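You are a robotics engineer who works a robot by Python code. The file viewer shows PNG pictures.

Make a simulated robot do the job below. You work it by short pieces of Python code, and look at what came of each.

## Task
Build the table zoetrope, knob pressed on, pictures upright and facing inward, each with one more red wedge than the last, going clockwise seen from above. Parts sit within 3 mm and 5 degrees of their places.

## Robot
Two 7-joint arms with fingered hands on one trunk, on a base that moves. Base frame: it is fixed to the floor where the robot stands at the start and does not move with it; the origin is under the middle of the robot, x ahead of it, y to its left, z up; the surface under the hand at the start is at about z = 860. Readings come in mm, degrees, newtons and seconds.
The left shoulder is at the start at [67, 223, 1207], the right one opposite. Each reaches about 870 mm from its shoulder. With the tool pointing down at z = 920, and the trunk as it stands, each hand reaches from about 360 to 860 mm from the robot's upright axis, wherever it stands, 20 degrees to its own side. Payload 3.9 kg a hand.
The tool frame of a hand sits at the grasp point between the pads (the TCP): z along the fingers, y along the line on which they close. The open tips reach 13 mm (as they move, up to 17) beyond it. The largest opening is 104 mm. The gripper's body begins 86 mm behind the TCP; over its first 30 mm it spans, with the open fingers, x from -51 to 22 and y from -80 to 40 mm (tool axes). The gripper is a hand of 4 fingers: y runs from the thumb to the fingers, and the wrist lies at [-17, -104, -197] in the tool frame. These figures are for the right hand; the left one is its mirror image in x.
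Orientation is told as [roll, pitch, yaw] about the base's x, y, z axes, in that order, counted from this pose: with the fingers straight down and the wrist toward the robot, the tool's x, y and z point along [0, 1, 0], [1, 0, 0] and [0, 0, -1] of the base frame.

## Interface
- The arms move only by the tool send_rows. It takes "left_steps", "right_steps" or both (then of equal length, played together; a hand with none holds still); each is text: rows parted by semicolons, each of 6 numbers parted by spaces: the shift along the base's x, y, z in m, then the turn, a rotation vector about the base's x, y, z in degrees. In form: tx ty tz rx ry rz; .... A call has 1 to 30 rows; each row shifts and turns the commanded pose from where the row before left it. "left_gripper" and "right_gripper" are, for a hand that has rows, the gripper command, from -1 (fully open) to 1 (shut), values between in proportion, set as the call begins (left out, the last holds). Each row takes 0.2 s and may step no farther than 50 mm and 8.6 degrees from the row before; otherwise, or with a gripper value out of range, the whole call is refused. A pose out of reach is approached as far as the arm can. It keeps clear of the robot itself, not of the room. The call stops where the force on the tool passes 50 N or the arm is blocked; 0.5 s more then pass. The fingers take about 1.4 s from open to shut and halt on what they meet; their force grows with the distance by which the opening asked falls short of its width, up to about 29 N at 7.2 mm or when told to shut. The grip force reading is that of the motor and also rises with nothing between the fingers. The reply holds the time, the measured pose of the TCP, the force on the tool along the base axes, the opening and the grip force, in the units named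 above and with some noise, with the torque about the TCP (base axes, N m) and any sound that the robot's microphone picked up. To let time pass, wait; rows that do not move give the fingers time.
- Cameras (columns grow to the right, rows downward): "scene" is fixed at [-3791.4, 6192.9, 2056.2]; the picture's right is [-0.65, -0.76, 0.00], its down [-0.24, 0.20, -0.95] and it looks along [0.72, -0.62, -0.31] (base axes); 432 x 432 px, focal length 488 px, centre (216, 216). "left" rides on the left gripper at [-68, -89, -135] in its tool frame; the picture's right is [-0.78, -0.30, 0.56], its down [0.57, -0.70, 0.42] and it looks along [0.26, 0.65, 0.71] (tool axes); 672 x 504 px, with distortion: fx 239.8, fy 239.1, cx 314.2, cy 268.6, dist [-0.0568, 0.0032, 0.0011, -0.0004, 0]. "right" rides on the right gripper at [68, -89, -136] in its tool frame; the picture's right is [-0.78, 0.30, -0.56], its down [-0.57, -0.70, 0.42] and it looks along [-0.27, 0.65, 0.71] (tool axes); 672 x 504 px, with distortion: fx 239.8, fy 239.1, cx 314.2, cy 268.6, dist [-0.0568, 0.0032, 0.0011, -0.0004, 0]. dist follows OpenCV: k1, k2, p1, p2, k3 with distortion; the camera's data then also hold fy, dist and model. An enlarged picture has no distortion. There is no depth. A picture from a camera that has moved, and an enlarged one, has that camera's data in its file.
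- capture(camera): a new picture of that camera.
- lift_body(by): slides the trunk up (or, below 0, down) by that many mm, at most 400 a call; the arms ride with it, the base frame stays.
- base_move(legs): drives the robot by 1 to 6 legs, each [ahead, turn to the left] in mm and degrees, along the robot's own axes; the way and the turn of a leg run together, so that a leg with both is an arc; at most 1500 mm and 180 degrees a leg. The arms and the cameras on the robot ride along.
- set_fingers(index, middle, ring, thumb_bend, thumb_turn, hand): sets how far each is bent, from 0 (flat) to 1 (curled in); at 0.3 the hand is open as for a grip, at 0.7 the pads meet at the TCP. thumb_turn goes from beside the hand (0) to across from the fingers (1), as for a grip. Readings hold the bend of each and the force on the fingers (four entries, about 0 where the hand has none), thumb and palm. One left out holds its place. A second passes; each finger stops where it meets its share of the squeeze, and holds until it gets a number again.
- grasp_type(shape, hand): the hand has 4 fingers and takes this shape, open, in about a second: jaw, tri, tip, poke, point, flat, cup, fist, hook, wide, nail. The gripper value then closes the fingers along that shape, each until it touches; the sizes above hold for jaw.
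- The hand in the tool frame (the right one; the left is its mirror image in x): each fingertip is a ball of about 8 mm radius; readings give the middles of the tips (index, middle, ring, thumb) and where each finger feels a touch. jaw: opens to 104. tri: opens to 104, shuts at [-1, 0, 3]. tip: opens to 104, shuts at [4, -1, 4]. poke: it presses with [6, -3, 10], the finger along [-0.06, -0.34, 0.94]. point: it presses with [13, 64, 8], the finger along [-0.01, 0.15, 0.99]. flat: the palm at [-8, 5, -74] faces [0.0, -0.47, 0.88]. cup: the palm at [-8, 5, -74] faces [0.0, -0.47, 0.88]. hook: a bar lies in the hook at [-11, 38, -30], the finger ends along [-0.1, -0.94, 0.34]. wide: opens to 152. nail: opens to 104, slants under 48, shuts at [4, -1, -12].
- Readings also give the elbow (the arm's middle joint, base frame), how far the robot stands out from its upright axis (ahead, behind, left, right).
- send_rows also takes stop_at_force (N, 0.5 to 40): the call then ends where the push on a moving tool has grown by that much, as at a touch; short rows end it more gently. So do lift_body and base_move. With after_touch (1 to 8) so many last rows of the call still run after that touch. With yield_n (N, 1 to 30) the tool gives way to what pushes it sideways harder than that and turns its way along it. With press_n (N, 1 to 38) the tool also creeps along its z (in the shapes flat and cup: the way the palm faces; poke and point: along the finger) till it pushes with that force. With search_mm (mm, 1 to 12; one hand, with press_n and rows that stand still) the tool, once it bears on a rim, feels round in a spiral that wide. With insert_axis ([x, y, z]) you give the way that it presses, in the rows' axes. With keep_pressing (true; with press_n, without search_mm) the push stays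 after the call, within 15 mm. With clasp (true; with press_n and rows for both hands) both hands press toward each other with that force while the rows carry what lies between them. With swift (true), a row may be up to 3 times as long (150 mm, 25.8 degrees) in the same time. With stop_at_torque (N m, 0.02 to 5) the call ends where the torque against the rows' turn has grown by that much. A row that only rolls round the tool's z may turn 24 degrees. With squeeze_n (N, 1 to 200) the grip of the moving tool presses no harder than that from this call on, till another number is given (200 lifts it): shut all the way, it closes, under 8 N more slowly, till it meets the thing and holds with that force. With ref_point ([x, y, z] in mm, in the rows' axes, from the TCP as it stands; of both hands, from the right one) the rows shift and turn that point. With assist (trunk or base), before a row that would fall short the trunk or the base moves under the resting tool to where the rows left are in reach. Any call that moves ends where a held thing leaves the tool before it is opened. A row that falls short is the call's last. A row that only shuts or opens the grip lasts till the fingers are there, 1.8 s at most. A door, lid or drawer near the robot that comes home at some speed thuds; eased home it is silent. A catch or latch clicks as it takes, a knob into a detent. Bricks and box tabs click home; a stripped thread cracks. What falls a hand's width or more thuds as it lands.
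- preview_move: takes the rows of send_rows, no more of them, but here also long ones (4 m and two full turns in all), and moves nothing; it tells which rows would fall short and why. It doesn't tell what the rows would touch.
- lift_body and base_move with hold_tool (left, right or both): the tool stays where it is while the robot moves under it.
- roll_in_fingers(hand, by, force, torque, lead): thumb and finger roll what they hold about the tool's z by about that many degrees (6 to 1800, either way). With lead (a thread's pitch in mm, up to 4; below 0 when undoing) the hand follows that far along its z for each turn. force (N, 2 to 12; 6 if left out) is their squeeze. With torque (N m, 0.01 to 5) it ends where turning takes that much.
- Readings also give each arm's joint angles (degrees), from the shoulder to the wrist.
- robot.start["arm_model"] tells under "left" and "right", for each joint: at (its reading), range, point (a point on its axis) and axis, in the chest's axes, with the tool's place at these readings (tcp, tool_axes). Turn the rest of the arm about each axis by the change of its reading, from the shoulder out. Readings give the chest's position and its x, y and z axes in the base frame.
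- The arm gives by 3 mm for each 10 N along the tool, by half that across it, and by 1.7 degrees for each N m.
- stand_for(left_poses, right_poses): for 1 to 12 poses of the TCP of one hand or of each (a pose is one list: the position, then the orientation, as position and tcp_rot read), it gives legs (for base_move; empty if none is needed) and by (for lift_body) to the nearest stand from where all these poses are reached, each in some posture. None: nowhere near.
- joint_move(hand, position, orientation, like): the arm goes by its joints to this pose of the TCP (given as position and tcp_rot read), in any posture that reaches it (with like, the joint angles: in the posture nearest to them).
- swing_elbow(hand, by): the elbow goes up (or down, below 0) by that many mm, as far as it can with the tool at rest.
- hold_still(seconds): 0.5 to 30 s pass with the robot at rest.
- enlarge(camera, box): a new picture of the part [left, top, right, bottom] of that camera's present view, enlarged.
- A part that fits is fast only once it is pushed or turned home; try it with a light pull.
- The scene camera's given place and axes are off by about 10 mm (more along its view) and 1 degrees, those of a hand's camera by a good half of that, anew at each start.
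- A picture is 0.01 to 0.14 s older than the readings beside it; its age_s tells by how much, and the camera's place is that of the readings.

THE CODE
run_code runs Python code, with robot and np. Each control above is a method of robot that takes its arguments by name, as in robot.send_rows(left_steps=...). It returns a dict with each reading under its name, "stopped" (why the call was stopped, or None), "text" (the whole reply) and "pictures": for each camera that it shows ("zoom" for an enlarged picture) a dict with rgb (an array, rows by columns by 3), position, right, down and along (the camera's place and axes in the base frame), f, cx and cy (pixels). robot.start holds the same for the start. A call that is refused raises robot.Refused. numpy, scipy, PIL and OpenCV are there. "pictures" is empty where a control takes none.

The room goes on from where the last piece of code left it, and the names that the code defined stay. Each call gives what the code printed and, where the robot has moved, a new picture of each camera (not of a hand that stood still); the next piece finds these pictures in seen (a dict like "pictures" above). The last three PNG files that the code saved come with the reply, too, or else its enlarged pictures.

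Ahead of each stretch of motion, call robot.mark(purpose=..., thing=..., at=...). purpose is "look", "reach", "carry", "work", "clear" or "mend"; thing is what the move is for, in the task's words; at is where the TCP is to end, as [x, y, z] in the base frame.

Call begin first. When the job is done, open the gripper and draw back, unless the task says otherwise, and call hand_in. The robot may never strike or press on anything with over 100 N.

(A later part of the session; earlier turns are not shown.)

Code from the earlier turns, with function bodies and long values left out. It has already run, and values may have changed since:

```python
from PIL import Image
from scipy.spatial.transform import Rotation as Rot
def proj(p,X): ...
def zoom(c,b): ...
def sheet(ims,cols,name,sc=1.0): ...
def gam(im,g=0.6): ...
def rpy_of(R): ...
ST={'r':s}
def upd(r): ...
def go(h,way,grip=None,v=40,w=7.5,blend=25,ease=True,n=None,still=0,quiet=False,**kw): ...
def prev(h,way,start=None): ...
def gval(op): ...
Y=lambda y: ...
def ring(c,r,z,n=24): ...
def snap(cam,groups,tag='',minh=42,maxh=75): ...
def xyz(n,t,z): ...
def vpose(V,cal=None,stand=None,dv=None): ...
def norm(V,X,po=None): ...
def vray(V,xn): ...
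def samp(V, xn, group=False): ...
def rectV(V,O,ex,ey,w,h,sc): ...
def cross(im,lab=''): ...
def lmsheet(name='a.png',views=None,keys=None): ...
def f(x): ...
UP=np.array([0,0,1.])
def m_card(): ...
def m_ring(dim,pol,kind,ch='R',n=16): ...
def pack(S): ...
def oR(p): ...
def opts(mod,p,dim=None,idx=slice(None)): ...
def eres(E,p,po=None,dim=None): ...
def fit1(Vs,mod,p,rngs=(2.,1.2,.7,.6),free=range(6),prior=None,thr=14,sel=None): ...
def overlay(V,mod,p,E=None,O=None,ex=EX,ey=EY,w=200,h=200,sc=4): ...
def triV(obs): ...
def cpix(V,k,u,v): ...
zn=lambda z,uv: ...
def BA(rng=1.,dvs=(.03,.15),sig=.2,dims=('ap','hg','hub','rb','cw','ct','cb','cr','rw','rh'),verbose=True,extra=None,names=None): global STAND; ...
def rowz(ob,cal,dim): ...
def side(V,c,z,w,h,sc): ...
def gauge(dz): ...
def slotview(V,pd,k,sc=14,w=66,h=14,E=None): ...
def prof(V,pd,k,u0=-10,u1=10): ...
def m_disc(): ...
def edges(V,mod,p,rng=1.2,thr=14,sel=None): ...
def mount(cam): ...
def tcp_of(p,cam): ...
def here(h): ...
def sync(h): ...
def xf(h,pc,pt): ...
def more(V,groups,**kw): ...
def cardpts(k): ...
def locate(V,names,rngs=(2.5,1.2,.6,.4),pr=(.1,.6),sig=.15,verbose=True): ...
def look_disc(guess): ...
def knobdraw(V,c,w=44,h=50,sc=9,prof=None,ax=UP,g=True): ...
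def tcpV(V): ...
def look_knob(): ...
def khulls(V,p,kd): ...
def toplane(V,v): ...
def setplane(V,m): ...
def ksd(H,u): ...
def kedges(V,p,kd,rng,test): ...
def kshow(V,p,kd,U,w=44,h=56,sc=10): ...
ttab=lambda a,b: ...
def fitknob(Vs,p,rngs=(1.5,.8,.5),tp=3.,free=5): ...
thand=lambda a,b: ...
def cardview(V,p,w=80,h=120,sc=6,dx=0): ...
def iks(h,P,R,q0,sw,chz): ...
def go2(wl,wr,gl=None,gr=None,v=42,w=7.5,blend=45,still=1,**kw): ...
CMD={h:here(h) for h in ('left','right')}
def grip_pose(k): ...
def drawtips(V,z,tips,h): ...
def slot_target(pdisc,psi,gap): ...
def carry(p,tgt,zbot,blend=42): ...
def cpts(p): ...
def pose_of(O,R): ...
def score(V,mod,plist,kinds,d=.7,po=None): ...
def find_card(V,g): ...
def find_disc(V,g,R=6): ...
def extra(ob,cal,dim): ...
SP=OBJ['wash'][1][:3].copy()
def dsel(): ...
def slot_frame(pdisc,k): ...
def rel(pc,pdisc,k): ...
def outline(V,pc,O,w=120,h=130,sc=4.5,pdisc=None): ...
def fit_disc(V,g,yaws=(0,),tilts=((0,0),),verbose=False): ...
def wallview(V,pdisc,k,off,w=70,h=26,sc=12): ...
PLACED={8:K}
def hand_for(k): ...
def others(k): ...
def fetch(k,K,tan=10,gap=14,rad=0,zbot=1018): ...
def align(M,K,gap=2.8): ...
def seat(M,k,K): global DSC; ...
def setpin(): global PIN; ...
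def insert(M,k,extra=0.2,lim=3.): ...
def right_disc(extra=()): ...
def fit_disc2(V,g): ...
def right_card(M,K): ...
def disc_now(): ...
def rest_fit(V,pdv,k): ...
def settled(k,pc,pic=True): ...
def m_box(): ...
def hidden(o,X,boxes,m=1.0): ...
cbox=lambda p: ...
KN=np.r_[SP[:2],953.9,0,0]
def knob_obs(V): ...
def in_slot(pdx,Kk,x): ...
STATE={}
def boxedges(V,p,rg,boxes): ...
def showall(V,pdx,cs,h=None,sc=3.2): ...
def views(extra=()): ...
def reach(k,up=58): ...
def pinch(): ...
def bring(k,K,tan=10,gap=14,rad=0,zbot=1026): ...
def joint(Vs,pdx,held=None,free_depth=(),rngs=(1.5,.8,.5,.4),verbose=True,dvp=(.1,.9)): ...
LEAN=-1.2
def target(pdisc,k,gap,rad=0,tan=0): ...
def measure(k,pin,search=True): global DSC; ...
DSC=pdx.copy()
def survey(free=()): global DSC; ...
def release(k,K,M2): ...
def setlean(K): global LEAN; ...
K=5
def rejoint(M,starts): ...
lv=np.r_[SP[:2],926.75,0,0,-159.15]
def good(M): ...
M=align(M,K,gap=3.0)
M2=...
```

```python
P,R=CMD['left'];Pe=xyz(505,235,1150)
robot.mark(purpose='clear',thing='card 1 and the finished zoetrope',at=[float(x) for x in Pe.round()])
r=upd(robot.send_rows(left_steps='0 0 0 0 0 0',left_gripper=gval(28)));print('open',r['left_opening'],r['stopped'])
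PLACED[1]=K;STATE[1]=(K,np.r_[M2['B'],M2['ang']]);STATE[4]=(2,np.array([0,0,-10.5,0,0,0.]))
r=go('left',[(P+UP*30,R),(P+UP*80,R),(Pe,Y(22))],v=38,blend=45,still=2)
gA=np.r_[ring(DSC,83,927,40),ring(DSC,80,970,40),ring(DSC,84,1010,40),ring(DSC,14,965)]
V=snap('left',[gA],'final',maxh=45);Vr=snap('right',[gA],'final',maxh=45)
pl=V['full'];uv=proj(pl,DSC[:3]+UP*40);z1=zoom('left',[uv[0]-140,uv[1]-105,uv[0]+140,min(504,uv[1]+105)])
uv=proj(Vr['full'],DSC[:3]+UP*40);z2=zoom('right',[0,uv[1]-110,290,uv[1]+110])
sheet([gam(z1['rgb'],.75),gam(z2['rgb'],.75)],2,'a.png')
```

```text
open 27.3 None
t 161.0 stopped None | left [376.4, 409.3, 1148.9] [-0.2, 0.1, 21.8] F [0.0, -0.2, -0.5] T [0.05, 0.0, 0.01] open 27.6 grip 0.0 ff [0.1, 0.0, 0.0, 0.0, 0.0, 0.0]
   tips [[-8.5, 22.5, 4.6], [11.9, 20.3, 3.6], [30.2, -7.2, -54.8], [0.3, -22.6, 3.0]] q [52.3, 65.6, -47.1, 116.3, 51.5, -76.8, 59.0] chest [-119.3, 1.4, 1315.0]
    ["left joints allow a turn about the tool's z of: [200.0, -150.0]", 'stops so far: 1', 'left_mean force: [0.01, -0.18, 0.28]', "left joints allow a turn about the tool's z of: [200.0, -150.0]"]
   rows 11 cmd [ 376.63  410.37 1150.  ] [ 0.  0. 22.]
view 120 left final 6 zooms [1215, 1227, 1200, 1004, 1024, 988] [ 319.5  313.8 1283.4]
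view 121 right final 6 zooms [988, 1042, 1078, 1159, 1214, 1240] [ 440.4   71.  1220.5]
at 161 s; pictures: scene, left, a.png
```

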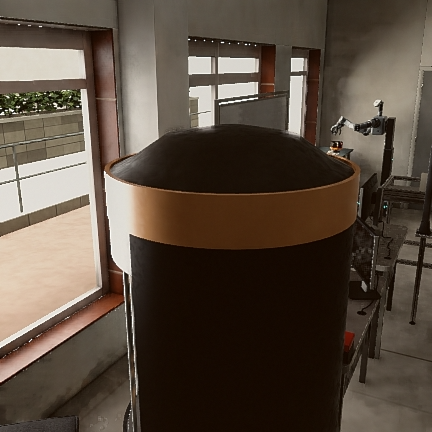

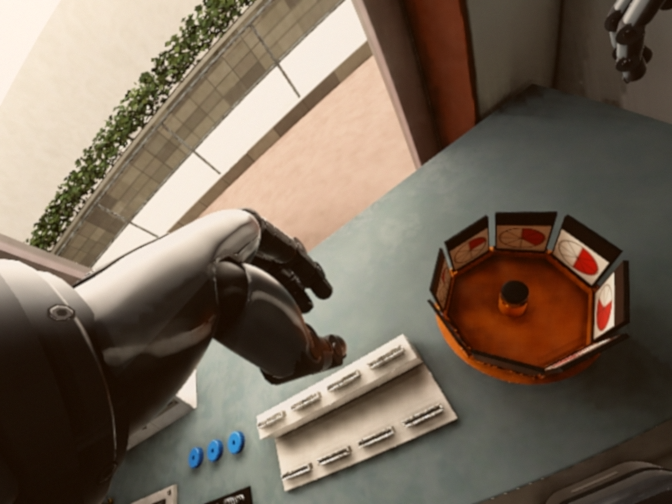

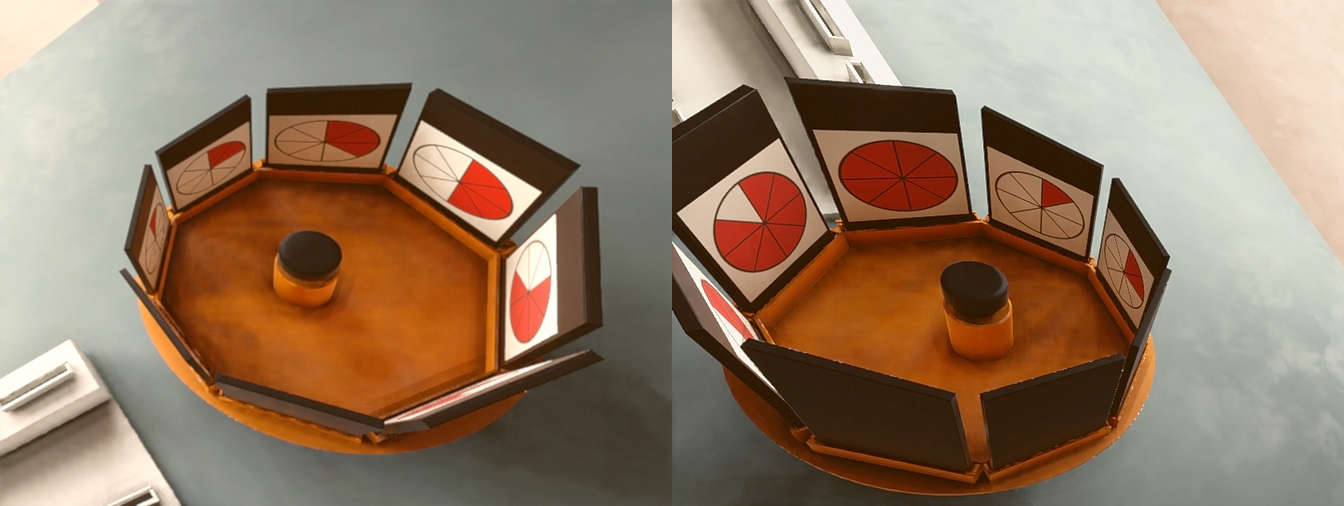

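```python
DSC[:]=np.r_[SP[:2],926.75,0,0,-159.15]
for W,d0 in ((V,np.zeros(3)),(Vr,np.array([.8,.8,.7]))):
    W['dv']=np.r_[0,0,0,d0];ko=knob_obs(W)
    if ko is not None:
        o,v=vray(W,ko);X=KN[:3]+UP*14;e=(X-o)-v*((X-o)@v);W['dv'][3:]+=e;print(W['cam'],'knob offset',e)
for k in STATE:
    Kk=STATE[k][0];al=np.arange(-3.6,3.7,.3);pl=[pose_of(*in_slot(DSC,Kk,np.array([-.07*a,0,-10.5,0,a,0]))) for a in al];sc=0
    for W in (V,Vr):
        if (vpose(W)[0]-pl[12][:3])@oR(pl[12])[:,0]<-15: sc=sc+score(W,'card',pl,['cream'],1.)
    a=al[int(np.argmax(sc))];print(k,round(a,1),int(np.max(sc)),end=' | ');STATE[k]=(Kk,np.array([-.07*a,0,-10.5,0,a,0]))
print()
pdx,_,cs,st=joint([V,Vr],DSC,rngs=(2,1.5,1,.6),verbose=False)
for j in cs:STATE[j]=(STATE[j][0],cs[j])
pdx,_,cs,st=joint([V,Vr],pdx,rngs=(1,.6,.4,.4),free_depth=tuple(cs))
lev=np.r_[SP[:2],926.72,0,0,pdx[5]]
for k in sorted(cs):
    Kk=STATE[k][0];O,Rc=in_slot(pdx,Kk,cs[k]);O0,R0_=in_slot(lev,Kk,np.array([0,0,-10.55,0,0,0]))
    c=np.array([2,0,3.2]);print('card',k,'heading %.0f'%((pdx[5]+45*Kk)%360),'centre off %.2f mm'%np.linalg.norm(O+Rc@c-O0-R0_@c),'angle %.2f'%(Rot.from_matrix(R0_.T@Rc).magnitude()*57.3))
sheet([showall(W,pdx,cs) for W in (V,Vr)],2,'a.png')
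```

```text
left knob offset [-0.23 -0.96  0.09]
right knob offset [-0.15  0.42  0.31]
8 2.7 3074 | 7 2.7 3000 | 6 2.7 607 | 5 -0.6 2607 | 4 -0.3 3120 | 3 0.6 2737 | 2 0.6 4663 | 1 -0.0 3774 | 
joint disc [ 432.61  262.84  926.53   -0.13    0.03 -159.28] knob [True, True] dv [array([ 0.06,  0.02, -0.1 , -0.36, -1.05,  1.3 ]), array([-0.04, -0.02,  0.04,  0.67,  1.4 ,  1.45])]
    l:dd:79/0.12(-0.01) l:8b:24/0.06(-0.03) l:7b:11/0.03(-0.01) l:5c:84/0.03(0.02) l:5b:6/0.03(-0.00) l:4c:84/0.04(0.03) l:4b:23/0.21(-0.00) l:3c:56/0.04(0.01) l:3b:30/0.13(-0.04) l:2c:84/0.05(0.00) l:2b:27/0.28(-0.02) l:1c:68/0.07(-0.02) l:1b:22/0.18(-0.03) r:dd:97/0.07(-0.12) r:8c:84/0.02(-0.06) r:8b:29/0.18(-0.08) r:7c:82/0.03(-0.03) r:7b:19/0.06(-0.01) r:5b:23/0.04(-0.06) r:4b:15/0.11(-0.01) r:3b:4/0.37(-0.01) r:2c:76/0.04(-0.03) r:2b:21/0.11(0.04) r:1c:84/0.03(-0.05) r:1b:22/0.22(-0.02)
    card 8 [-0.11  0.3  -9.83 -0.1   3.39 -0.09]
    card 7 [-0.27  0.08 -9.89  0.07  3.42 -0.03]
    card 6 [  0.   -0.  -10.5   0.   -0.    0. ]
    card 5 [-0.07 -0.22 -9.79  0.15 -0.04  0.08]
    card 4 [ 0.11  0.16 -9.59  0.17 -0.12  0.1 ]
    card 3 [ 0.04 -0.42 -9.22 -0.02 -0.3  -0.36]
    card 2 [-0.05 -0.37 -9.31 -0.12 -0.15 -0.22]
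    card 1 [-0.09 -0.36 -9.55 -0.2  -0.03 -0.15]
card 1 heading 66 centre off 1.10 mm angle 0.24
card 2 heading 21 centre off 1.18 mm angle 0.28
card 3 heading 336 centre off 1.11 mm angle 0.44
card 4 heading 291 centre off 0.71 mm angle 0.22
card 5 heading 246 centre off 0.46 mm angle 0.13
card 6 heading 201 centre off 0.39 mm angle 0.13
card 7 heading 156 centre off 2.22 mm angle 3.35
card 8 heading 111 centre off 2.54 mm angle 3.26
at 161 s; pictures: a.png
```

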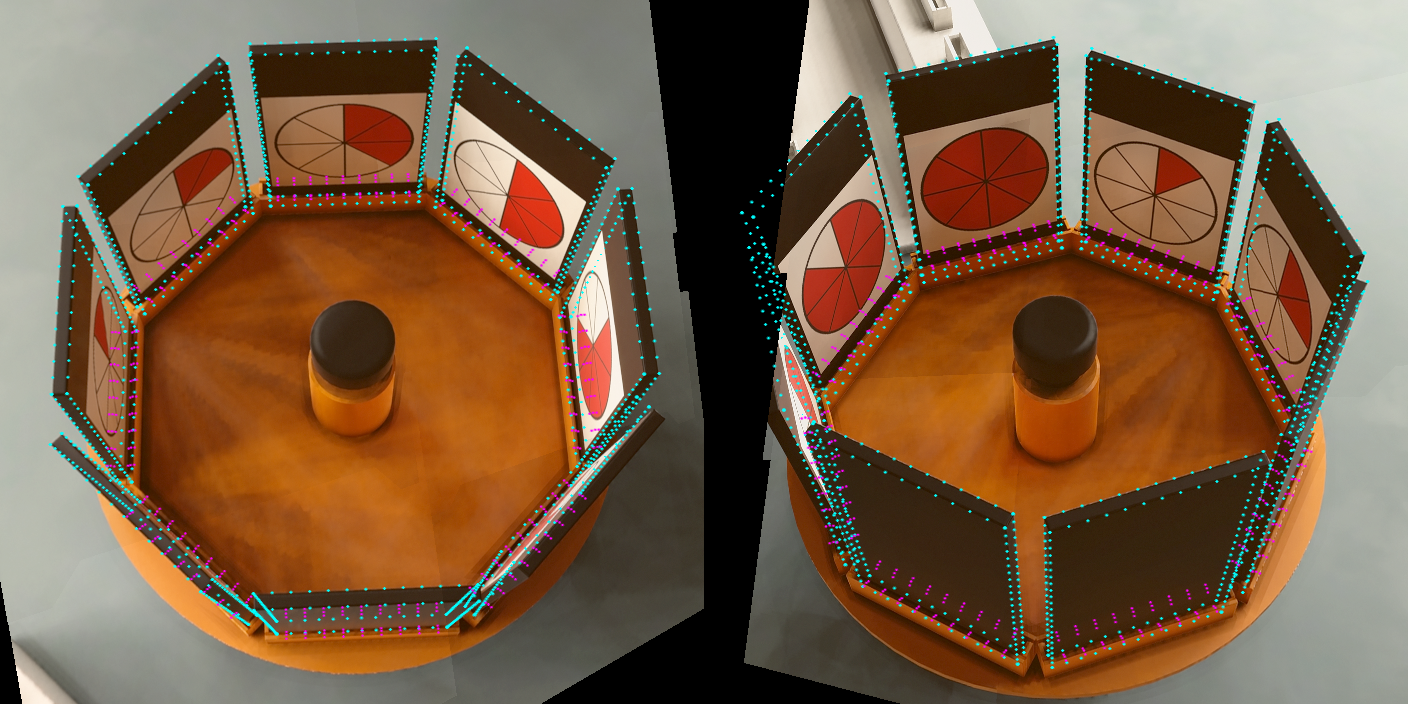

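```python
DSC=pdx.copy()
for j in cs:STATE[j]=(STATE[j][0],cs[j])
STATE[6]=(0,np.array([-.25,0,-10.2,0,3.4,0]))
pdx,_,cs,st=joint([V,Vr],DSC,rngs=(1.2,.6,.4,.4));DSC=pdx.copy()
for j in cs:STATE[j]=(STATE[j][0],cs[j])
def report(pdx,cs):
    lev=np.r_[SP[:2],926.72,0,0,pdx[5]]
    for k in sorted(cs):
        Kk=STATE[k][0];O,Rc=in_slot(pdx,Kk,cs[k]);O0,Rn=in_slot(lev,Kk,np.array([0,0,-10.55,0,0,0]))
        d=lambda c:np.linalg.norm(O+Rc@c-O0-Rn@c)
        print('card',k,'heading %.0f'%((pdx[5]+45*Kk)%360),'centre off %.1f mm'%d(np.array([2,0,3.2])),'top edge off %.1f mm'%d(np.array([2,0,51.])),'angle %.1f'%(Rot.from_matrix(Rn.T@Rc).magnitude()*57.3))
report(pdx,cs)
def cage_pose(k):
    O,Rd=slot_frame(DSC,STATE[k][0]);yaw=(DSC[5]+45*STATE[k][0]+180+180)%360-180;R=Y(yaw-3)
    return np.r_[O[:2],999.]-R@np.array([0.5,-.9,3.])-np.array([-.3,-1.3,.5]),R
w=[]
for k in (6,7,8):
    Pc,Rc=cage_pose(k);print(k,Pc,rpy_of(Rc));w+=[(Pc+UP*38,Rc),(Pc,Rc),(Pc+UP*38,Rc)]
prev('left',w)
```

```text
joint disc [ 432.69  262.85  926.79   -0.06    0.24 -159.32] knob [True, True] dv [array([ 0.08,  0.03, -0.1 , -0.24, -1.11,  0.55]), array([-0.04, -0.  ,  0.04,  0.72,  1.56,  0.84])]
    l:dd:54/0.12(-0.01) l:8b:23/0.06(-0.02) l:7b:11/0.04(-0.01) l:6b:4/0.24(0.01) l:5c:84/0.03(0.02) l:5b:6/0.03(-0.01) l:4c:84/0.04(0.03) l:4b:23/0.18(0.00) l:3c:56/0.06(0.00) l:3b:30/0.15(-0.03) l:2c:84/0.05(-0.00) l:2b:27/0.25(-0.01) l:1c:67/0.08(-0.02) l:1b:22/0.18(-0.03) r:dd:98/0.18(-0.02) r:8c:84/0.02(-0.06) r:8b:28/0.15(-0.07) r:7c:82/0.03(-0.04) r:7b:19/0.05(-0.01) r:5b:23/0.05(-0.06) r:4b:15/0.09(-0.01) r:2c:77/0.05(-0.02) r:2b:21/0.12(0.05) r:1c:84/0.04(-0.05) r:1b:22/0.22(-0.01)
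    card 8 [ -0.07   0.42 -10.45   0.09   3.3   -0.03]
    card 7 [ -0.17   0.08 -10.35   0.1    3.2    0.01]
    card 6 [ -0.22  -0.07 -10.5    0.01   3.23  -0.18]
    card 5 [ -0.11  -0.23 -10.47   0.    -0.16   0.1 ]
    card 4 [  0.04   0.17 -10.53  -0.01  -0.09   0.12]
    card 3 [  0.04  -0.34 -10.43  -0.08  -0.2   -0.32]
    card 2 [ -0.14  -0.24 -10.4   -0.04   0.03  -0.18]
    card 1 [ -0.11  -0.18 -10.44   0.01   0.03  -0.11]
card 1 heading 66 centre off 0.7 mm top edge off 0.6 mm angle 0.2
card 2 heading 21 centre off 0.7 mm top edge off 0.7 mm angle 0.3
card 3 heading 336 centre off 0.4 mm top edge off 0.5 mm angle 0.5
card 4 heading 291 centre off 0.4 mm top edge off 0.3 mm angle 0.3
card 5 heading 246 centre off 0.3 mm top edge off 0.3 mm angle 0.2
card 6 heading 201 centre off 2.2 mm top edge off 5.1 mm angle 3.5
card 7 heading 156 centre off 2.1 mm top edge off 4.9 mm angle 3.3
card 8 heading 111 centre off 2.5 mm top edge off 5.2 mm angle 3.2
6 [ 361.03  236.4  1001.5 ] [ 0.    0.   17.68]
7 [ 362.48  295.41 1001.5 ] [  0.     0.   -27.32]
8 [ 405.24  336.12 1001.5 ] [  0.     0.   -72.32]
every row is in reach
left fingertips at the last pose, as now bent (base frame): [[403.0, 311.0, 1035.0], [422.0, 318.0, 1035.0], [432.0, 350.0, 1093.0], [398.0, 357.0, 1036.0]]
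at 161 s; pictures: scene
```

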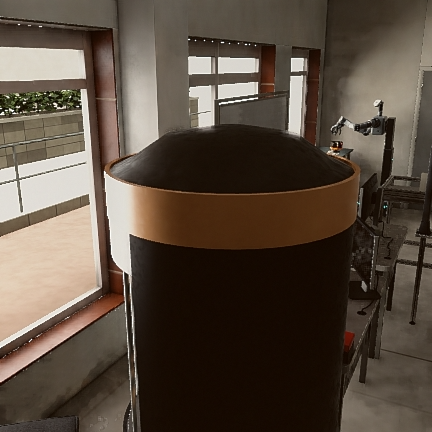

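```python
def cage_look(k):
    global DSC
    W=snap('left',[gA],'cage',maxh=56);Wr=snap('right',[gA],'cage',maxh=50)
    for X,d0 in ((W,np.zeros(3)),(Wr,np.array([.8,1.1,.8]))):
        X['dv']=np.r_[0,0,0,d0];ko=knob_obs(X)
        if ko is not None:
            o,v=vray(X,ko);c=KN[:3]+UP*14;X['dv'][3:]+=(c-o)-v*((c-o)@v)
    keep={j:STATE[j][1].copy() for j in STATE}
    pdx,_,cs,st=joint([W,Wr],DSC,rngs=(2,1.2,.6,.4),verbose=False);DSC=pdx.copy()
    for j in cs:
        if sum(s_[3] for s_ in st if s_[1]==j)>18:STATE[j]=(STATE[j][0],cs[j])
    P,R=tcpV(W);O,Rd=slot_frame(pdx,STATE[k][0]);G=R.T@(np.r_[O[:2],999.]-P)
    print('disc',pdx,'dv',W['dv'],[(s_[0],s_[1],s_[2],s_[3]) for s_ in st if s_[1] in (k,'d')],'\n upright plane in tool',G,'leans',{j:round(STATE[j][1][4],1) for j in STATE})
    pc=pose_of(*in_slot(pdx,STATE[k][0],STATE[k][1]))
    sheet([outline(X,pc,O+UP*45,pdisc=pdx,w=110,h=120,sc=5.5) for X in (W,Wr)],2,'a.png')
    return G,W,Wr
Pc,Rc=cage_pose(6)
robot.mark(purpose='mend',thing='stand card 6 plumb in its slot',at=[float(x) for x in Pc.round()])
r=go('left',[(Pc+UP*65,Rc),(Pc+UP*24,Rc),(Pc,Rc)],v=38,blend=35,still=2)
G,W,Wr=cage_look(6)
```

```text
t 163.0 stopped None | left [360.1, 235.4, 1001.2] [0.1, 0.1, 17.7] F [0.4, -0.6, -0.1] T [-0.03, 0.02, 0.05] open 27.6 grip 0.1 ff [0.0, 0.0, 0.0, 0.0, 0.1, 0.1]
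   tips [[-8.5, 22.5, 4.6], [11.9, 20.3, 3.6], [30.2, -7.2, -54.8], [0.3, -22.6, 3.0]] q [46.6, 44.7, -68.1, 117.5, 23.0, -78.8, 77.4] chest [-119.5, -0.6, 1318.2]
    ["left joints allow a turn about the tool's z of: [240.0, -90.0]", 'stops so far: 1', 'left_mean force: [-0.06, 0.18, -0.21]', "left joints allow a turn about the tool's z of: [240.0, -90.0]"]
   rows 10 cmd [ 361.03  236.4  1001.5 ] [ 0.    0.   17.68]
view 122 left cage 4 zooms [1083, 1090, 1087, 1095] [ 296.9  142.3 1137.1]
view 123 right cage 6 zooms [988, 1042, 1078, 1161, 1225, 1251] [ 440.1   70.7 1220.6]
disc [ 432.57  262.8   926.8    -0.35    0.17 -159.2 ] dv [ 0.    0.07  0.01  0.1   1.2  -1.2 ] [('l', 'd', 'd', 25), ('l', 6, 'b', 6), ('r', 'd', 'd', 91), ('r', 6, 'b', 4)] 
 upright plane in tool [ 0.66 -1.59  2.37] leans {8: np.float64(3.4), 7: np.float64(3.4), 6: np.float64(3.2), 5: np.float64(-0.3), 4: np.float64(-0.3), 3: np.float64(-0.0), 2: np.float64(-0.0), 1: np.float64(0.0)}
at 163 s; pictures: scene, left, a.png
```

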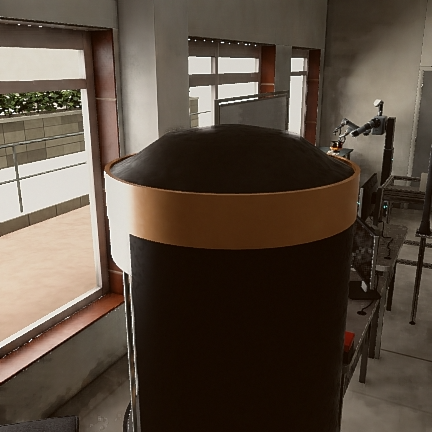

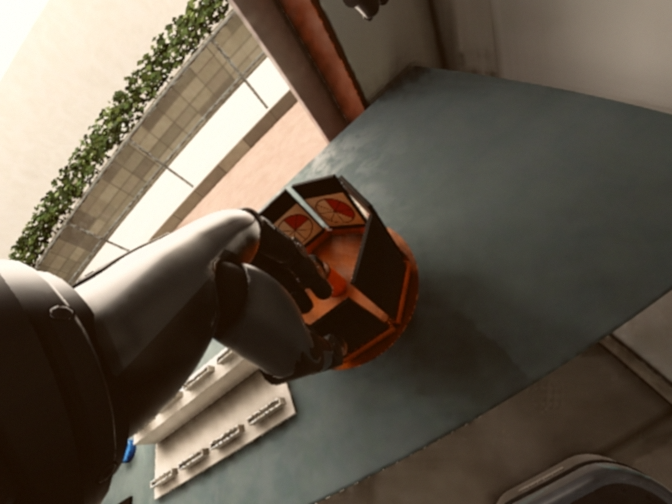

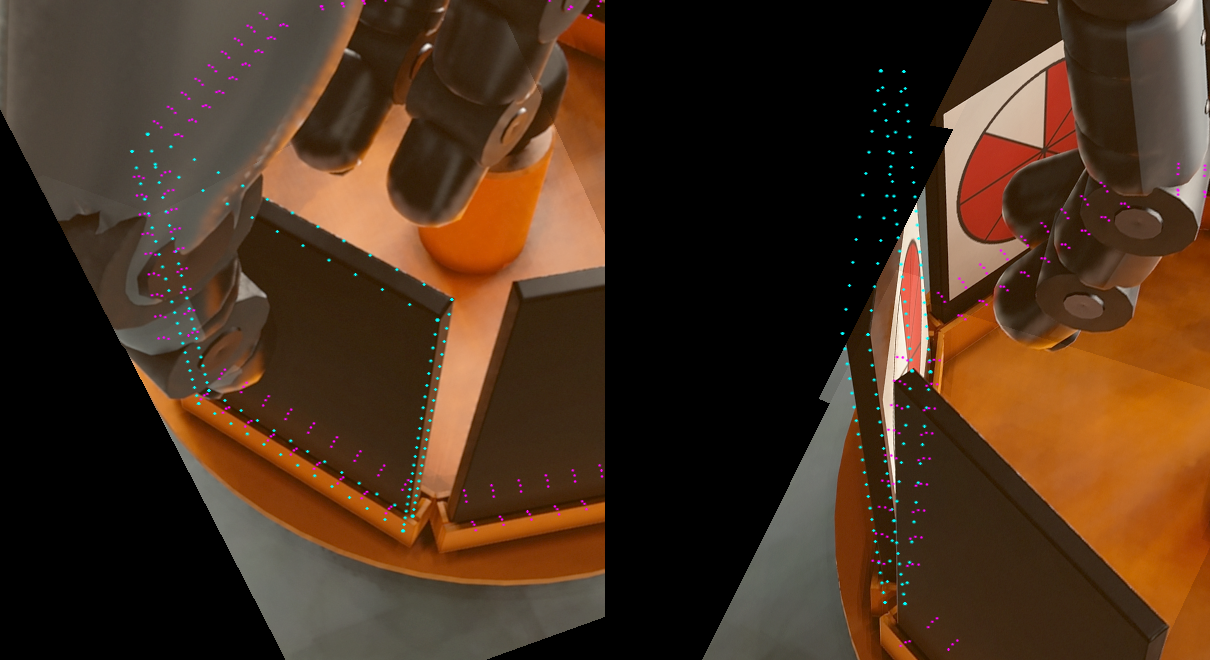

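```python
def cage(k):
    r=upd(robot.send_rows(left_steps='0 0 0 0 0 0',left_gripper=gval(6),squeeze_n=3));print('gap',r['left_opening'],r['left_finger forces'],r['left_fingertips'])
    STATE[k]=(STATE[k][0],np.array([-.2,0,-10.5,0,0.5,0]))
    cage_look(k);Image.open('a.png').save('b.png')
    r=upd(robot.send_rows(left_steps='0 0 0 0 0 0',left_gripper=gval(26)));print('open',r['left_opening'])
    return cage_look(k)
G,W,Wr=cage(6)
```

```text
gap 7.9 [0.0, 0.0, 0.0, 0.0, 0.0, 0.1] [[-8.2, 11.0, 3.5], [10.6, 8.9, 2.7], [29.6, -7.1, -56.5], [-0.5, -11.4, 3.3]]
view 124 left cage 4 zooms [1083, 1091, 1086, 1095] [ 296.   143.7 1136.8]
view 125 right cage 6 zooms [988, 1042, 1078, 1161, 1225, 1251] [ 440.1   71.1 1220.6]
disc [ 432.45  262.79  926.8    -0.27    0.26 -159.41] dv [ 0.01  0.12 -0.    1.16  0.19 -1.69] [('l', 'd', 'd', 26), ('l', 6, 'b', 16), ('r', 'd', 'd', 98), ('r', 6, 'b', 4)] 
 upright plane in tool [ 0.7  -2.15  1.66] leans {8: np.float64(3.3), 7: np.float64(3.4), 6: np.float64(-0.7), 5: np.float64(-0.5), 4: np.float64(-0.3), 3: np.float64(0.1), 2: np.float64(-0.1), 1: np.float64(0.0)}
open 22.9
view 126 left cage 4 zooms [1083, 1091, 1086, 1095] [ 296.   143.7 1136.8]
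view 127 right cage 6 zooms [988, 1042, 1078, 1161, 1225, 1251] [ 440.1   71.1 1220.6]
disc [ 432.5   262.78  926.8    -0.28    0.24 -159.43] dv [ 0.03  0.07 -0.02  1.18  0.29 -2.02] [('l', 'd', 'd', 24), ('l', 6, 'b', 17), ('r', 'd', 'd', 89), ('r', 6, 'b', 5)] 
 upright plane in tool [ 0.61 -2.3   1.42] leans {8: np.float64(3.4), 7: np.float64(3.3), 6: np.float64(-0.4), 5: np.float64(-0.5), 4: np.float64(-0.3), 3: np.float64(0.0), 2: np.float64(-0.0), 1: np.float64(0.0)}
at 165 s; pictures: scene, left, b.png, a.png
```

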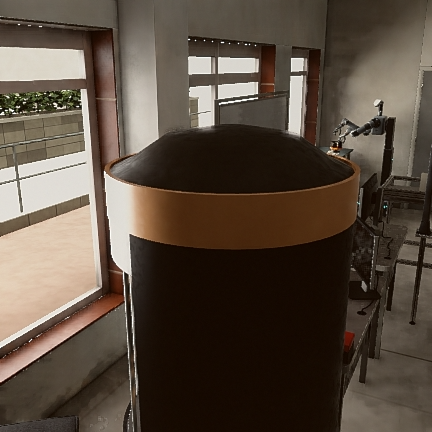

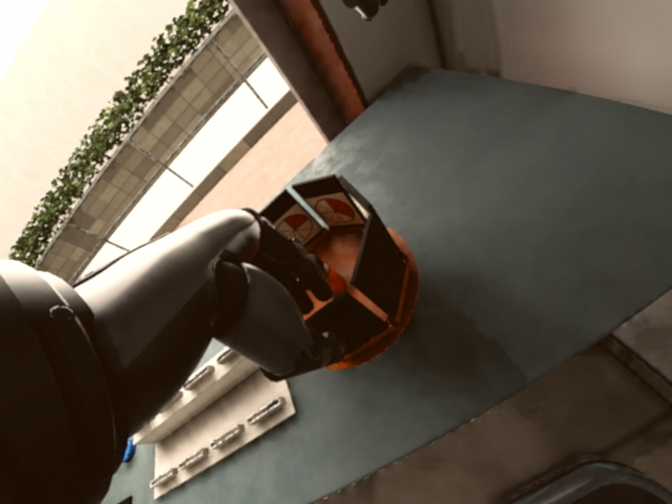

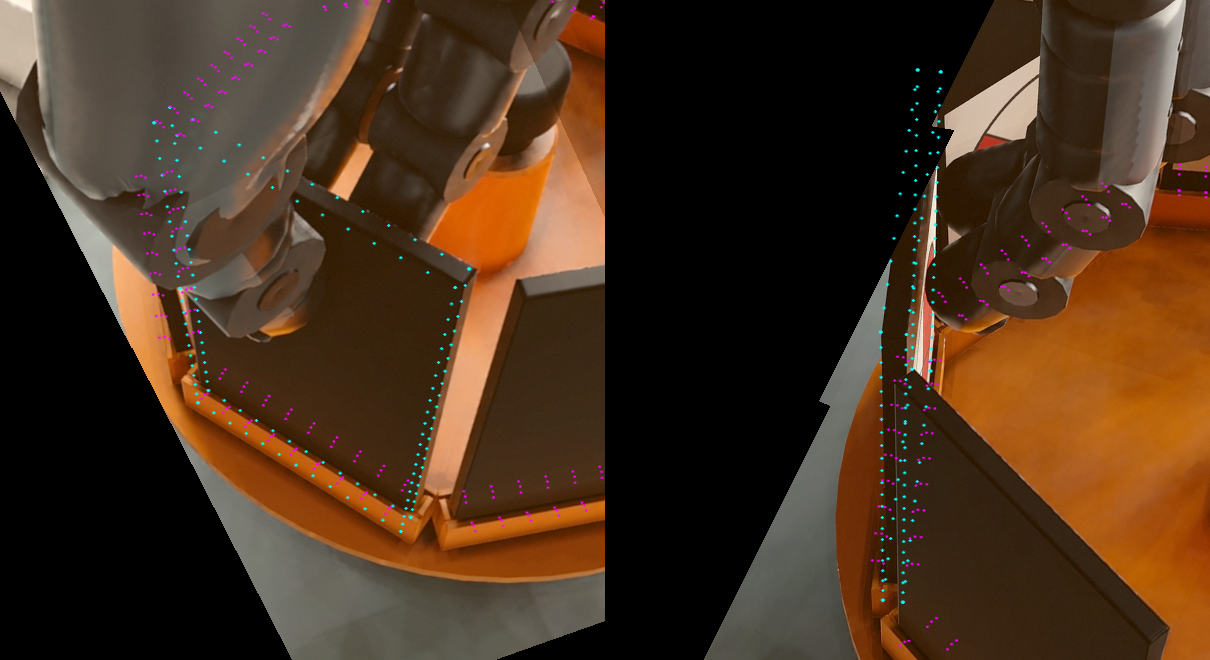

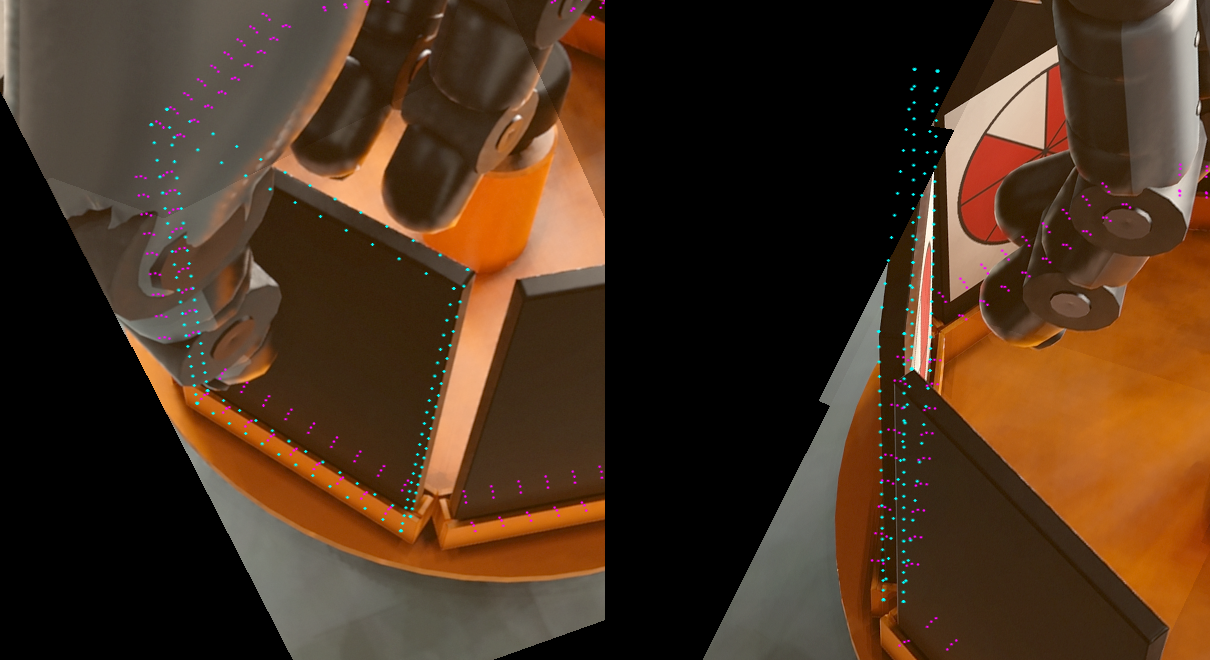

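```python
for k in (7,8):
    P,R=CMD['left'];Pc,Rc=cage_pose(k)
    robot.mark(purpose='mend',thing='stand card %d plumb in its slot'%k,at=[float(x) for x in Pc.round()])
    r=go('left',[(P+UP*26,R),(P+UP*46,R),(Pc+UP*46,Rc),(Pc+UP*26,Rc),(Pc,Rc)],grip=gval(31),v=30,w=8,blend=20,still=2)
    assert not r['stopped']
    G,W,Wr=cage_look(k)
    assert abs(G[1]+1.3)<1.8 and abs(G[0])<4
    G,W,Wr=cage(k)
```

```text
t 167.8 stopped None | left [361.9, 293.9, 1000.8] [0.0, 0.3, -27.7] F [-0.9, -0.2, -0.7] T [-0.02, 0.02, -0.04] open 28.1 grip 0.0 ff [0.0, 0.0, 0.0, 0.0, 0.1, 0.0]
   tips [[-8.8, 23.2, 4.4], [11.5, 22.6, 4.0], [29.9, -7.2, -54.1], [0.3, -23.9, 3.0]] q [49.1, 60.5, -63.9, 113.7, 60.6, -46.4, 16.0] chest [-119.7, -0.3, 1318.7]
    ["left joints allow a turn about the tool's z of: [180.0, -150.0]", 'stops so far: 1', 'left_mean force: [0.24, -0.68, -0.14]', "left joints allow a turn about the tool's z of: [180.0, -150.0]"]
   rows 12 cmd [ 362.35  295.48 1001.5 ] [  0.     0.   -27.43]
view 128 left cage 4 zooms [1082, 1090, 1087, 1095] [ 253.   274.7 1136.7]
view 129 right cage 6 zooms [988, 1042, 1078, 1161, 1225, 1251] [ 440.    71.  1220.7]
disc [ 432.68  262.8   926.78   -0.21    0.29 -159.26] dv [ 0.14  0.07 -0.16 -0.05  1.03 -0.34] [('l', 'd', 'd', 26), ('l', 7, 'b', 15), ('r', 'd', 'd', 92), ('r', 7, 'c', 59), ('r', 7, 'b', 5)] 
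 upright plane in tool [ 0.36 -1.41  2.31] leans {8: np.float64(3.3), 7: np.float64(3.3), 6: np.float64(-0.2), 5: np.float64(-0.4), 4: np.float64(-0.2), 3: np.float64(-0.1), 2: np.float64(0.0), 1: np.float64(0.1)}
gap 8.4 [0.1, 0.1, 0.0, 0.0, 0.0, 0.1] [[-7.9, 9.6, 4.0], [12.1, 10.0, 2.8], [29.9, -7.2, -54.1], [-0.4, -12.7, 2.2]]
view 130 left cage 4 zooms [1072, 1083, 1076, 1088] [ 253.2  274.9 1136.6]
view 131 right cage 6 zooms [988, 1042, 1078, 1161, 1225, 1251] [ 440.1   71.1 1220.6]
disc [ 432.72  262.76  926.75   -0.23    0.26 -159.25] dv [ 0.14  0.1  -0.14 -0.6   1.29  0.22] [('l', 'd', 'd', 31), ('l', 7, 'b', 15), ('r', 'd', 'd', 109), ('r', 7, 'c', 63), ('r', 7, 'b', 6)] 
 upright plane in tool [-0.03 -0.66  2.72] leans {8: np.float64(3.4), 7: np.float64(0.1), 6: np.float64(-0.1), 5: np.float64(-0.4), 4: np.float64(-0.2), 3: np.float64(0.2), 2: np.float64(0.0), 1: np.float64(0.1)}
open 27.1
view 132 left cage 4 zooms [1072, 1083, 1076, 1088] [ 253.2  274.8 1136.6]
view 133 right cage 6 zooms [988, 1042, 1078, 1161, 1225, 1251] [ 440.1   71.1 1220.6]
disc [ 432.67  262.8   926.79   -0.22    0.33 -159.28] dv [ 0.15  0.05 -0.17 -0.11  1.12 -0.44] [('l', 'd', 'd', 27), ('l', 7, 'b', 16), ('r', 'd', 'd', 86), ('r', 7, 'c', 61), ('r', 7, 'b', 4)] 
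 upright plane in tool [ 0.01 -1.43  2.17] leans {8: np.float64(3.2), 7: np.float64(3.3), 6: np.float64(-0.2), 5: np.float64(-0.5), 4: np.float64(-0.2), 3: np.float64(-0.1), 2: np.float64(0.1), 1: np.float64(0.1)}
t 172.5 stopped None | left [405.9, 333.1, 1000.6] [-0.2, 0.3, -72.4] F [0.8, 0.1, 0.2] T [0.01, 0.05, -0.01] open 32.4 grip 0.0 ff [0.0, 0.1, 0.0, 0.0, 0.1, 0.0]
   tips [[-9.5, 23.3, 3.7], [12.1, 24.6, 4.0], [29.9, -7.2, -54.1], [-0.4, -24.9, 2.5]] q [59.8, 44.9, -57.1, 76.6, 105.1, -69.0, -61.9] chest [-119.1, -0.4, 1320.2]
    ["left joints allow a turn about the tool's z of: [50.0, -210.0]", 'stops so far: 1', 'left_mean force: [0.37, 0.51, -0.12]', "left joints allow a turn about the tool's z of: [50.0, -210.0]"]
   rows 12 cmd [ 405.17  336.05 1001.5 ] [  0.     0.   -72.28]
view 134 left cage 4 zooms [1078, 1080, 1082, 1085] [ 315.6  398.6 1135.8]
view 135 right cage 6 zooms [988, 1042, 1078, 1161, 1225, 1251] [ 440.2   71.1 1220.5]
disc [ 432.67  262.85  926.73   -0.09    0.2  -159.23] dv [ 0.13  0.02 -0.15  0.8  -0.87 -0.24] [('l', 'd', 'd', 28), ('l', 8, 'b', 12), ('r', 'd', 'd', 92), ('r', 8, 'c', 54), ('r', 8, 'b', 18)] 
 upright plane in tool [-0.58 -2.85  1.15] leans {8: np.float64(3.3), 7: np.float64(3.2), 6: np.float64(-0.2), 5: np.float64(-0.3), 4: np.float64(-0.2), 3: np.float64(-0.1), 2: np.float64(0.0), 1: np.float64(0.0)}
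gap 5.4 [0.0, 0.0, 0.0, 0.1, 0.1, 0.1] [[-7.8, 11.2, 4.1], [10.8, 11.6, 2.9], [29.8, -7.1, -55.2], [0.8, -12.3, 3.2]]
view 136 left cage 4 zooms [1078, 1080, 1082, 1085] [ 315.4  398.6 1136. ]
view 137 right cage 6 zooms [988, 1042, 1078, 1161, 1225, 1251] [ 440.2   71.1 1220.6]
disc [ 432.64  262.72  926.71   -0.05    0.17 -159.21] dv [ 0.1   0.02 -0.16  0.73 -0.8  -0.24] [('l', 'd', 'd', 35), ('l', 8, 'b', 9), ('r', 'd', 'd', 108), ('r', 8, 'c', 50), ('r', 8, 'b', 19)] 
 upright plane in tool [-0.56 -2.56  1.39] leans {8: np.float64(-0.7), 7: np.float64(3.2), 6: np.float64(-0.2), 5: np.float64(-0.2), 4: np.float64(-0.2), 3: np.float64(-0.1), 2: np.float64(0.0), 1: np.float64(0.0)}
open 25.4
view 138 left cage 4 zooms [1078, 1080, 1082, 1085] [ 315.4  398.6 1136. ]
view 139 right cage 6 zooms [988, 1042, 1078, 1161, 1225, 1251] [ 440.1   71.1 1220.6]
disc [ 432.66  262.82  926.73   -0.09    0.18 -159.23] dv [ 0.14  0.04 -0.15  0.75 -1.   -0.17] [('l', 'd', 'd', 29), ('l', 8, 'b', 12), ('r', 'd', 'd', 88), ('r', 8, 'c', 56), ('r', 8, 'b', 18)] 
 upright plane in tool [-0.45 -2.74  1.4 ] leans {8: np.float64(2.2), 7: np.float64(3.3), 6: np.float64(-0.2), 5: np.float64(-0.3), 4: np.float64(-0.2), 3: np.float64(-0.1), 2: np.float64(-0.0), 1: np.float64(0.0)}
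at 175 s; pictures: scene, left, b.png, a.png
```

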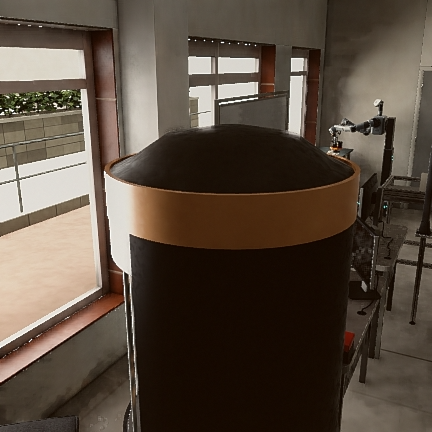

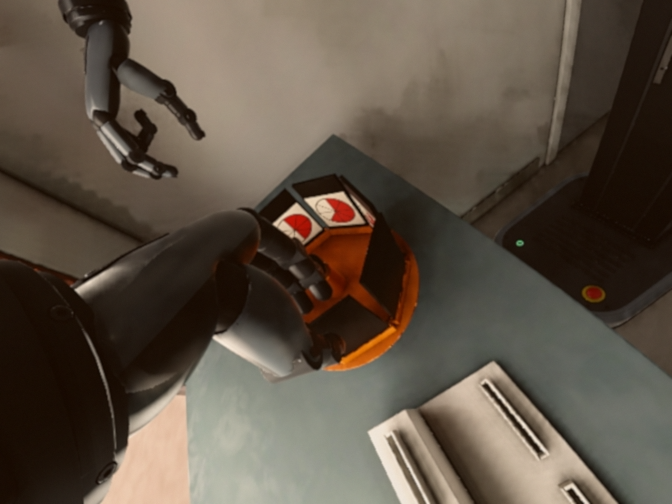

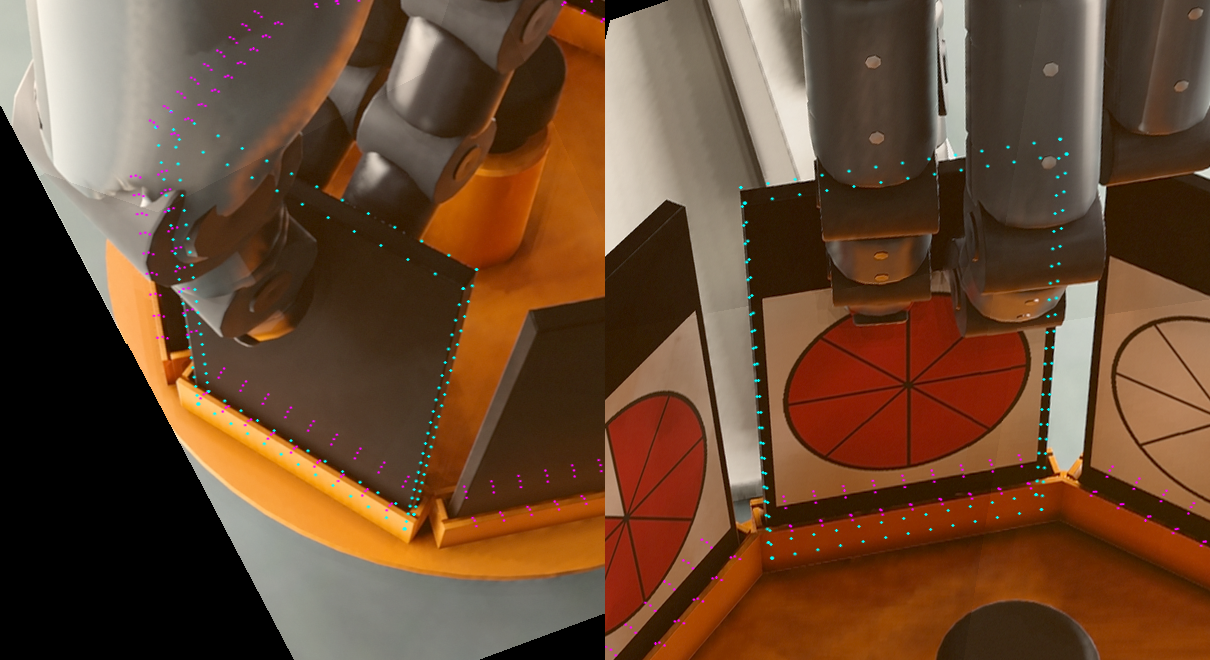

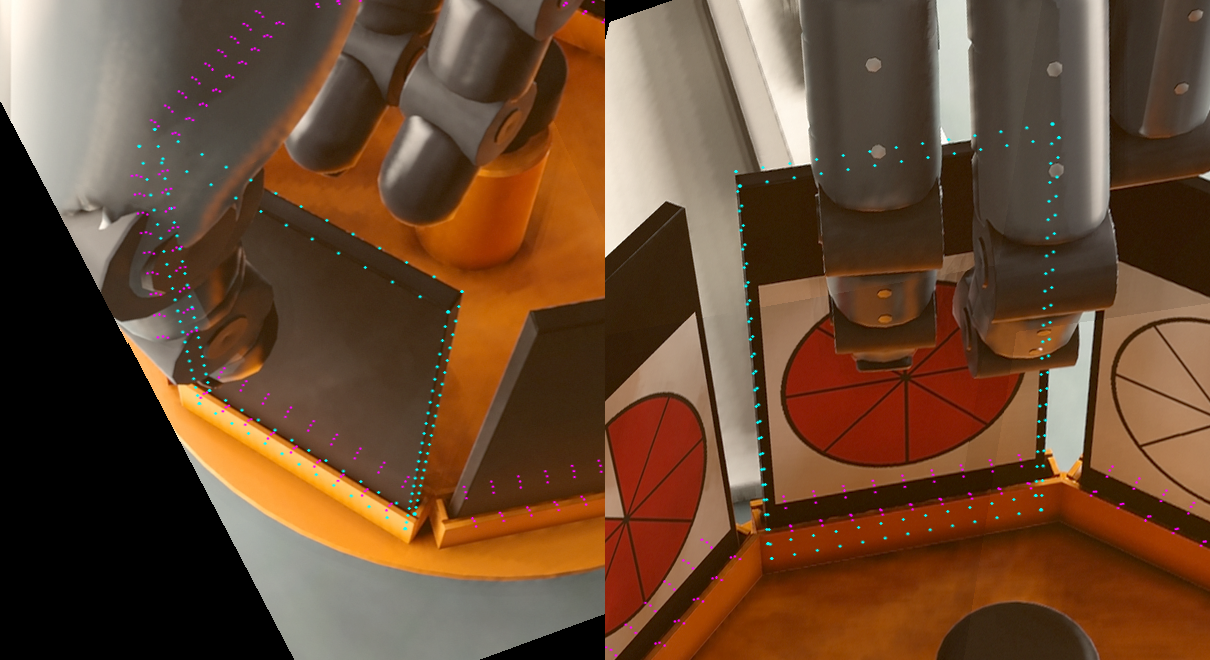

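```python
import inspect
G,W,Wr=cage_look(8)
c=robot.capture(camera='left')
Image.fromarray(c['pictures']['left']['rgb']).save('c.png')
print(ST['r']['text'][:1500])
```

```text
view 140 left cage 4 zooms [1078, 1080, 1082, 1085] [ 315.4  398.6 1136. ]
view 141 right cage 6 zooms [988, 1042, 1078, 1161, 1225, 1251] [ 440.1   71.1 1220.6]
disc [ 432.69  262.79  926.73   -0.14    0.17 -159.21] dv [ 0.14  0.05 -0.15  0.85 -1.09 -0.29] [('l', 'd', 'd', 27), ('l', 8, 'b', 12), ('r', 'd', 'd', 111), ('r', 8, 'c', 55), ('r', 8, 'b', 18)] 
 upright plane in tool [-0.49 -2.82  1.26] leans {8: np.float64(2.3), 7: np.float64(3.3), 6: np.float64(-0.2), 5: np.float64(-0.3), 4: np.float64(-0.3), 3: np.float64(-0.1), 2: np.float64(-0.0), 1: np.float64(0.1)}
t: 175.1
left_position: [405.8, 333.2, 1000.8]
left_tcp_rot: [-0.2, 0.3, -72.3]
left_force: [0.6, -0.6, 0.4]
left_mean force: [0.03, 0.32, -0.06]
left_ft_torque: [0.01, -0.01, -0.03]
left_opening: 25.4
left_grip_force: 0.1
left_shape: tri
left_bend: [0.6, 0.6, 0.95, 0.6, 1.0]
left_finger forces: [0.0, 0.0, 0.0, 0.1, 0.1, 0.0]
left_fingertips: [[-9.0, 21.1, 3.8], [10.8, 21.3, 4.6], [30.1, -6.5, -54.4], [0.5, -22.4, 3.3]]
left_joint angles: [59.7, 45.0, -57.1, 76.7, 105.0, -69.0, -61.8]
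left_elbow: [42.8, 460.9, 1245.9]
right_position: [551.9, 91.7, 1086.3]
right_tcp_rot: [0.2, -0.1, 47.8]
right_force: [0.7, -0.2, 0.8]
right_mean force: [0.18, 0.01, 0.11]
right_ft_torque: [0.01, 0.0, 0.01]
right_opening: 45.4
right_grip_force: 0.0
right_shape: tri
right_bend: [0.52, 0.52, 0.95, 0.53, 1.0]
right_finger forces: [0.0, 0.1, 0.0, 0.0, 0.1, 0.1]
right_fingertips: [[10.1, 30.2, 4.7], [-10.7, 31.1, 3.9], [-29.8, -6.7, -54.1], [0.3, -32.3, 3.4]]
right_joint angles: [35.0, 27.5, -16.5, 97.9, 36.7, -82.9, 6.5]
right_elbow: [254.1, -199.2, 1128.7]
left joints allow a turn about the tool's z of: [50.0, -210.0]
trunk travel left (down, up): [-770.0, 170.0]
robot x, y, heading: [-119.5, 0.4, 22.0]
stands out: [725.0, 244.0, 438.0, 403.0]
chest position: [-119.2, -0.3, 1320.2]
chest axes: [[0.9243, 0.3816, -0.0002], [-0.3816, 0.9243, 0.0], [0.0002, 0.0001, 1.0]]
stops so far: 1
at 175 s; pictures: a.png, c.png
```

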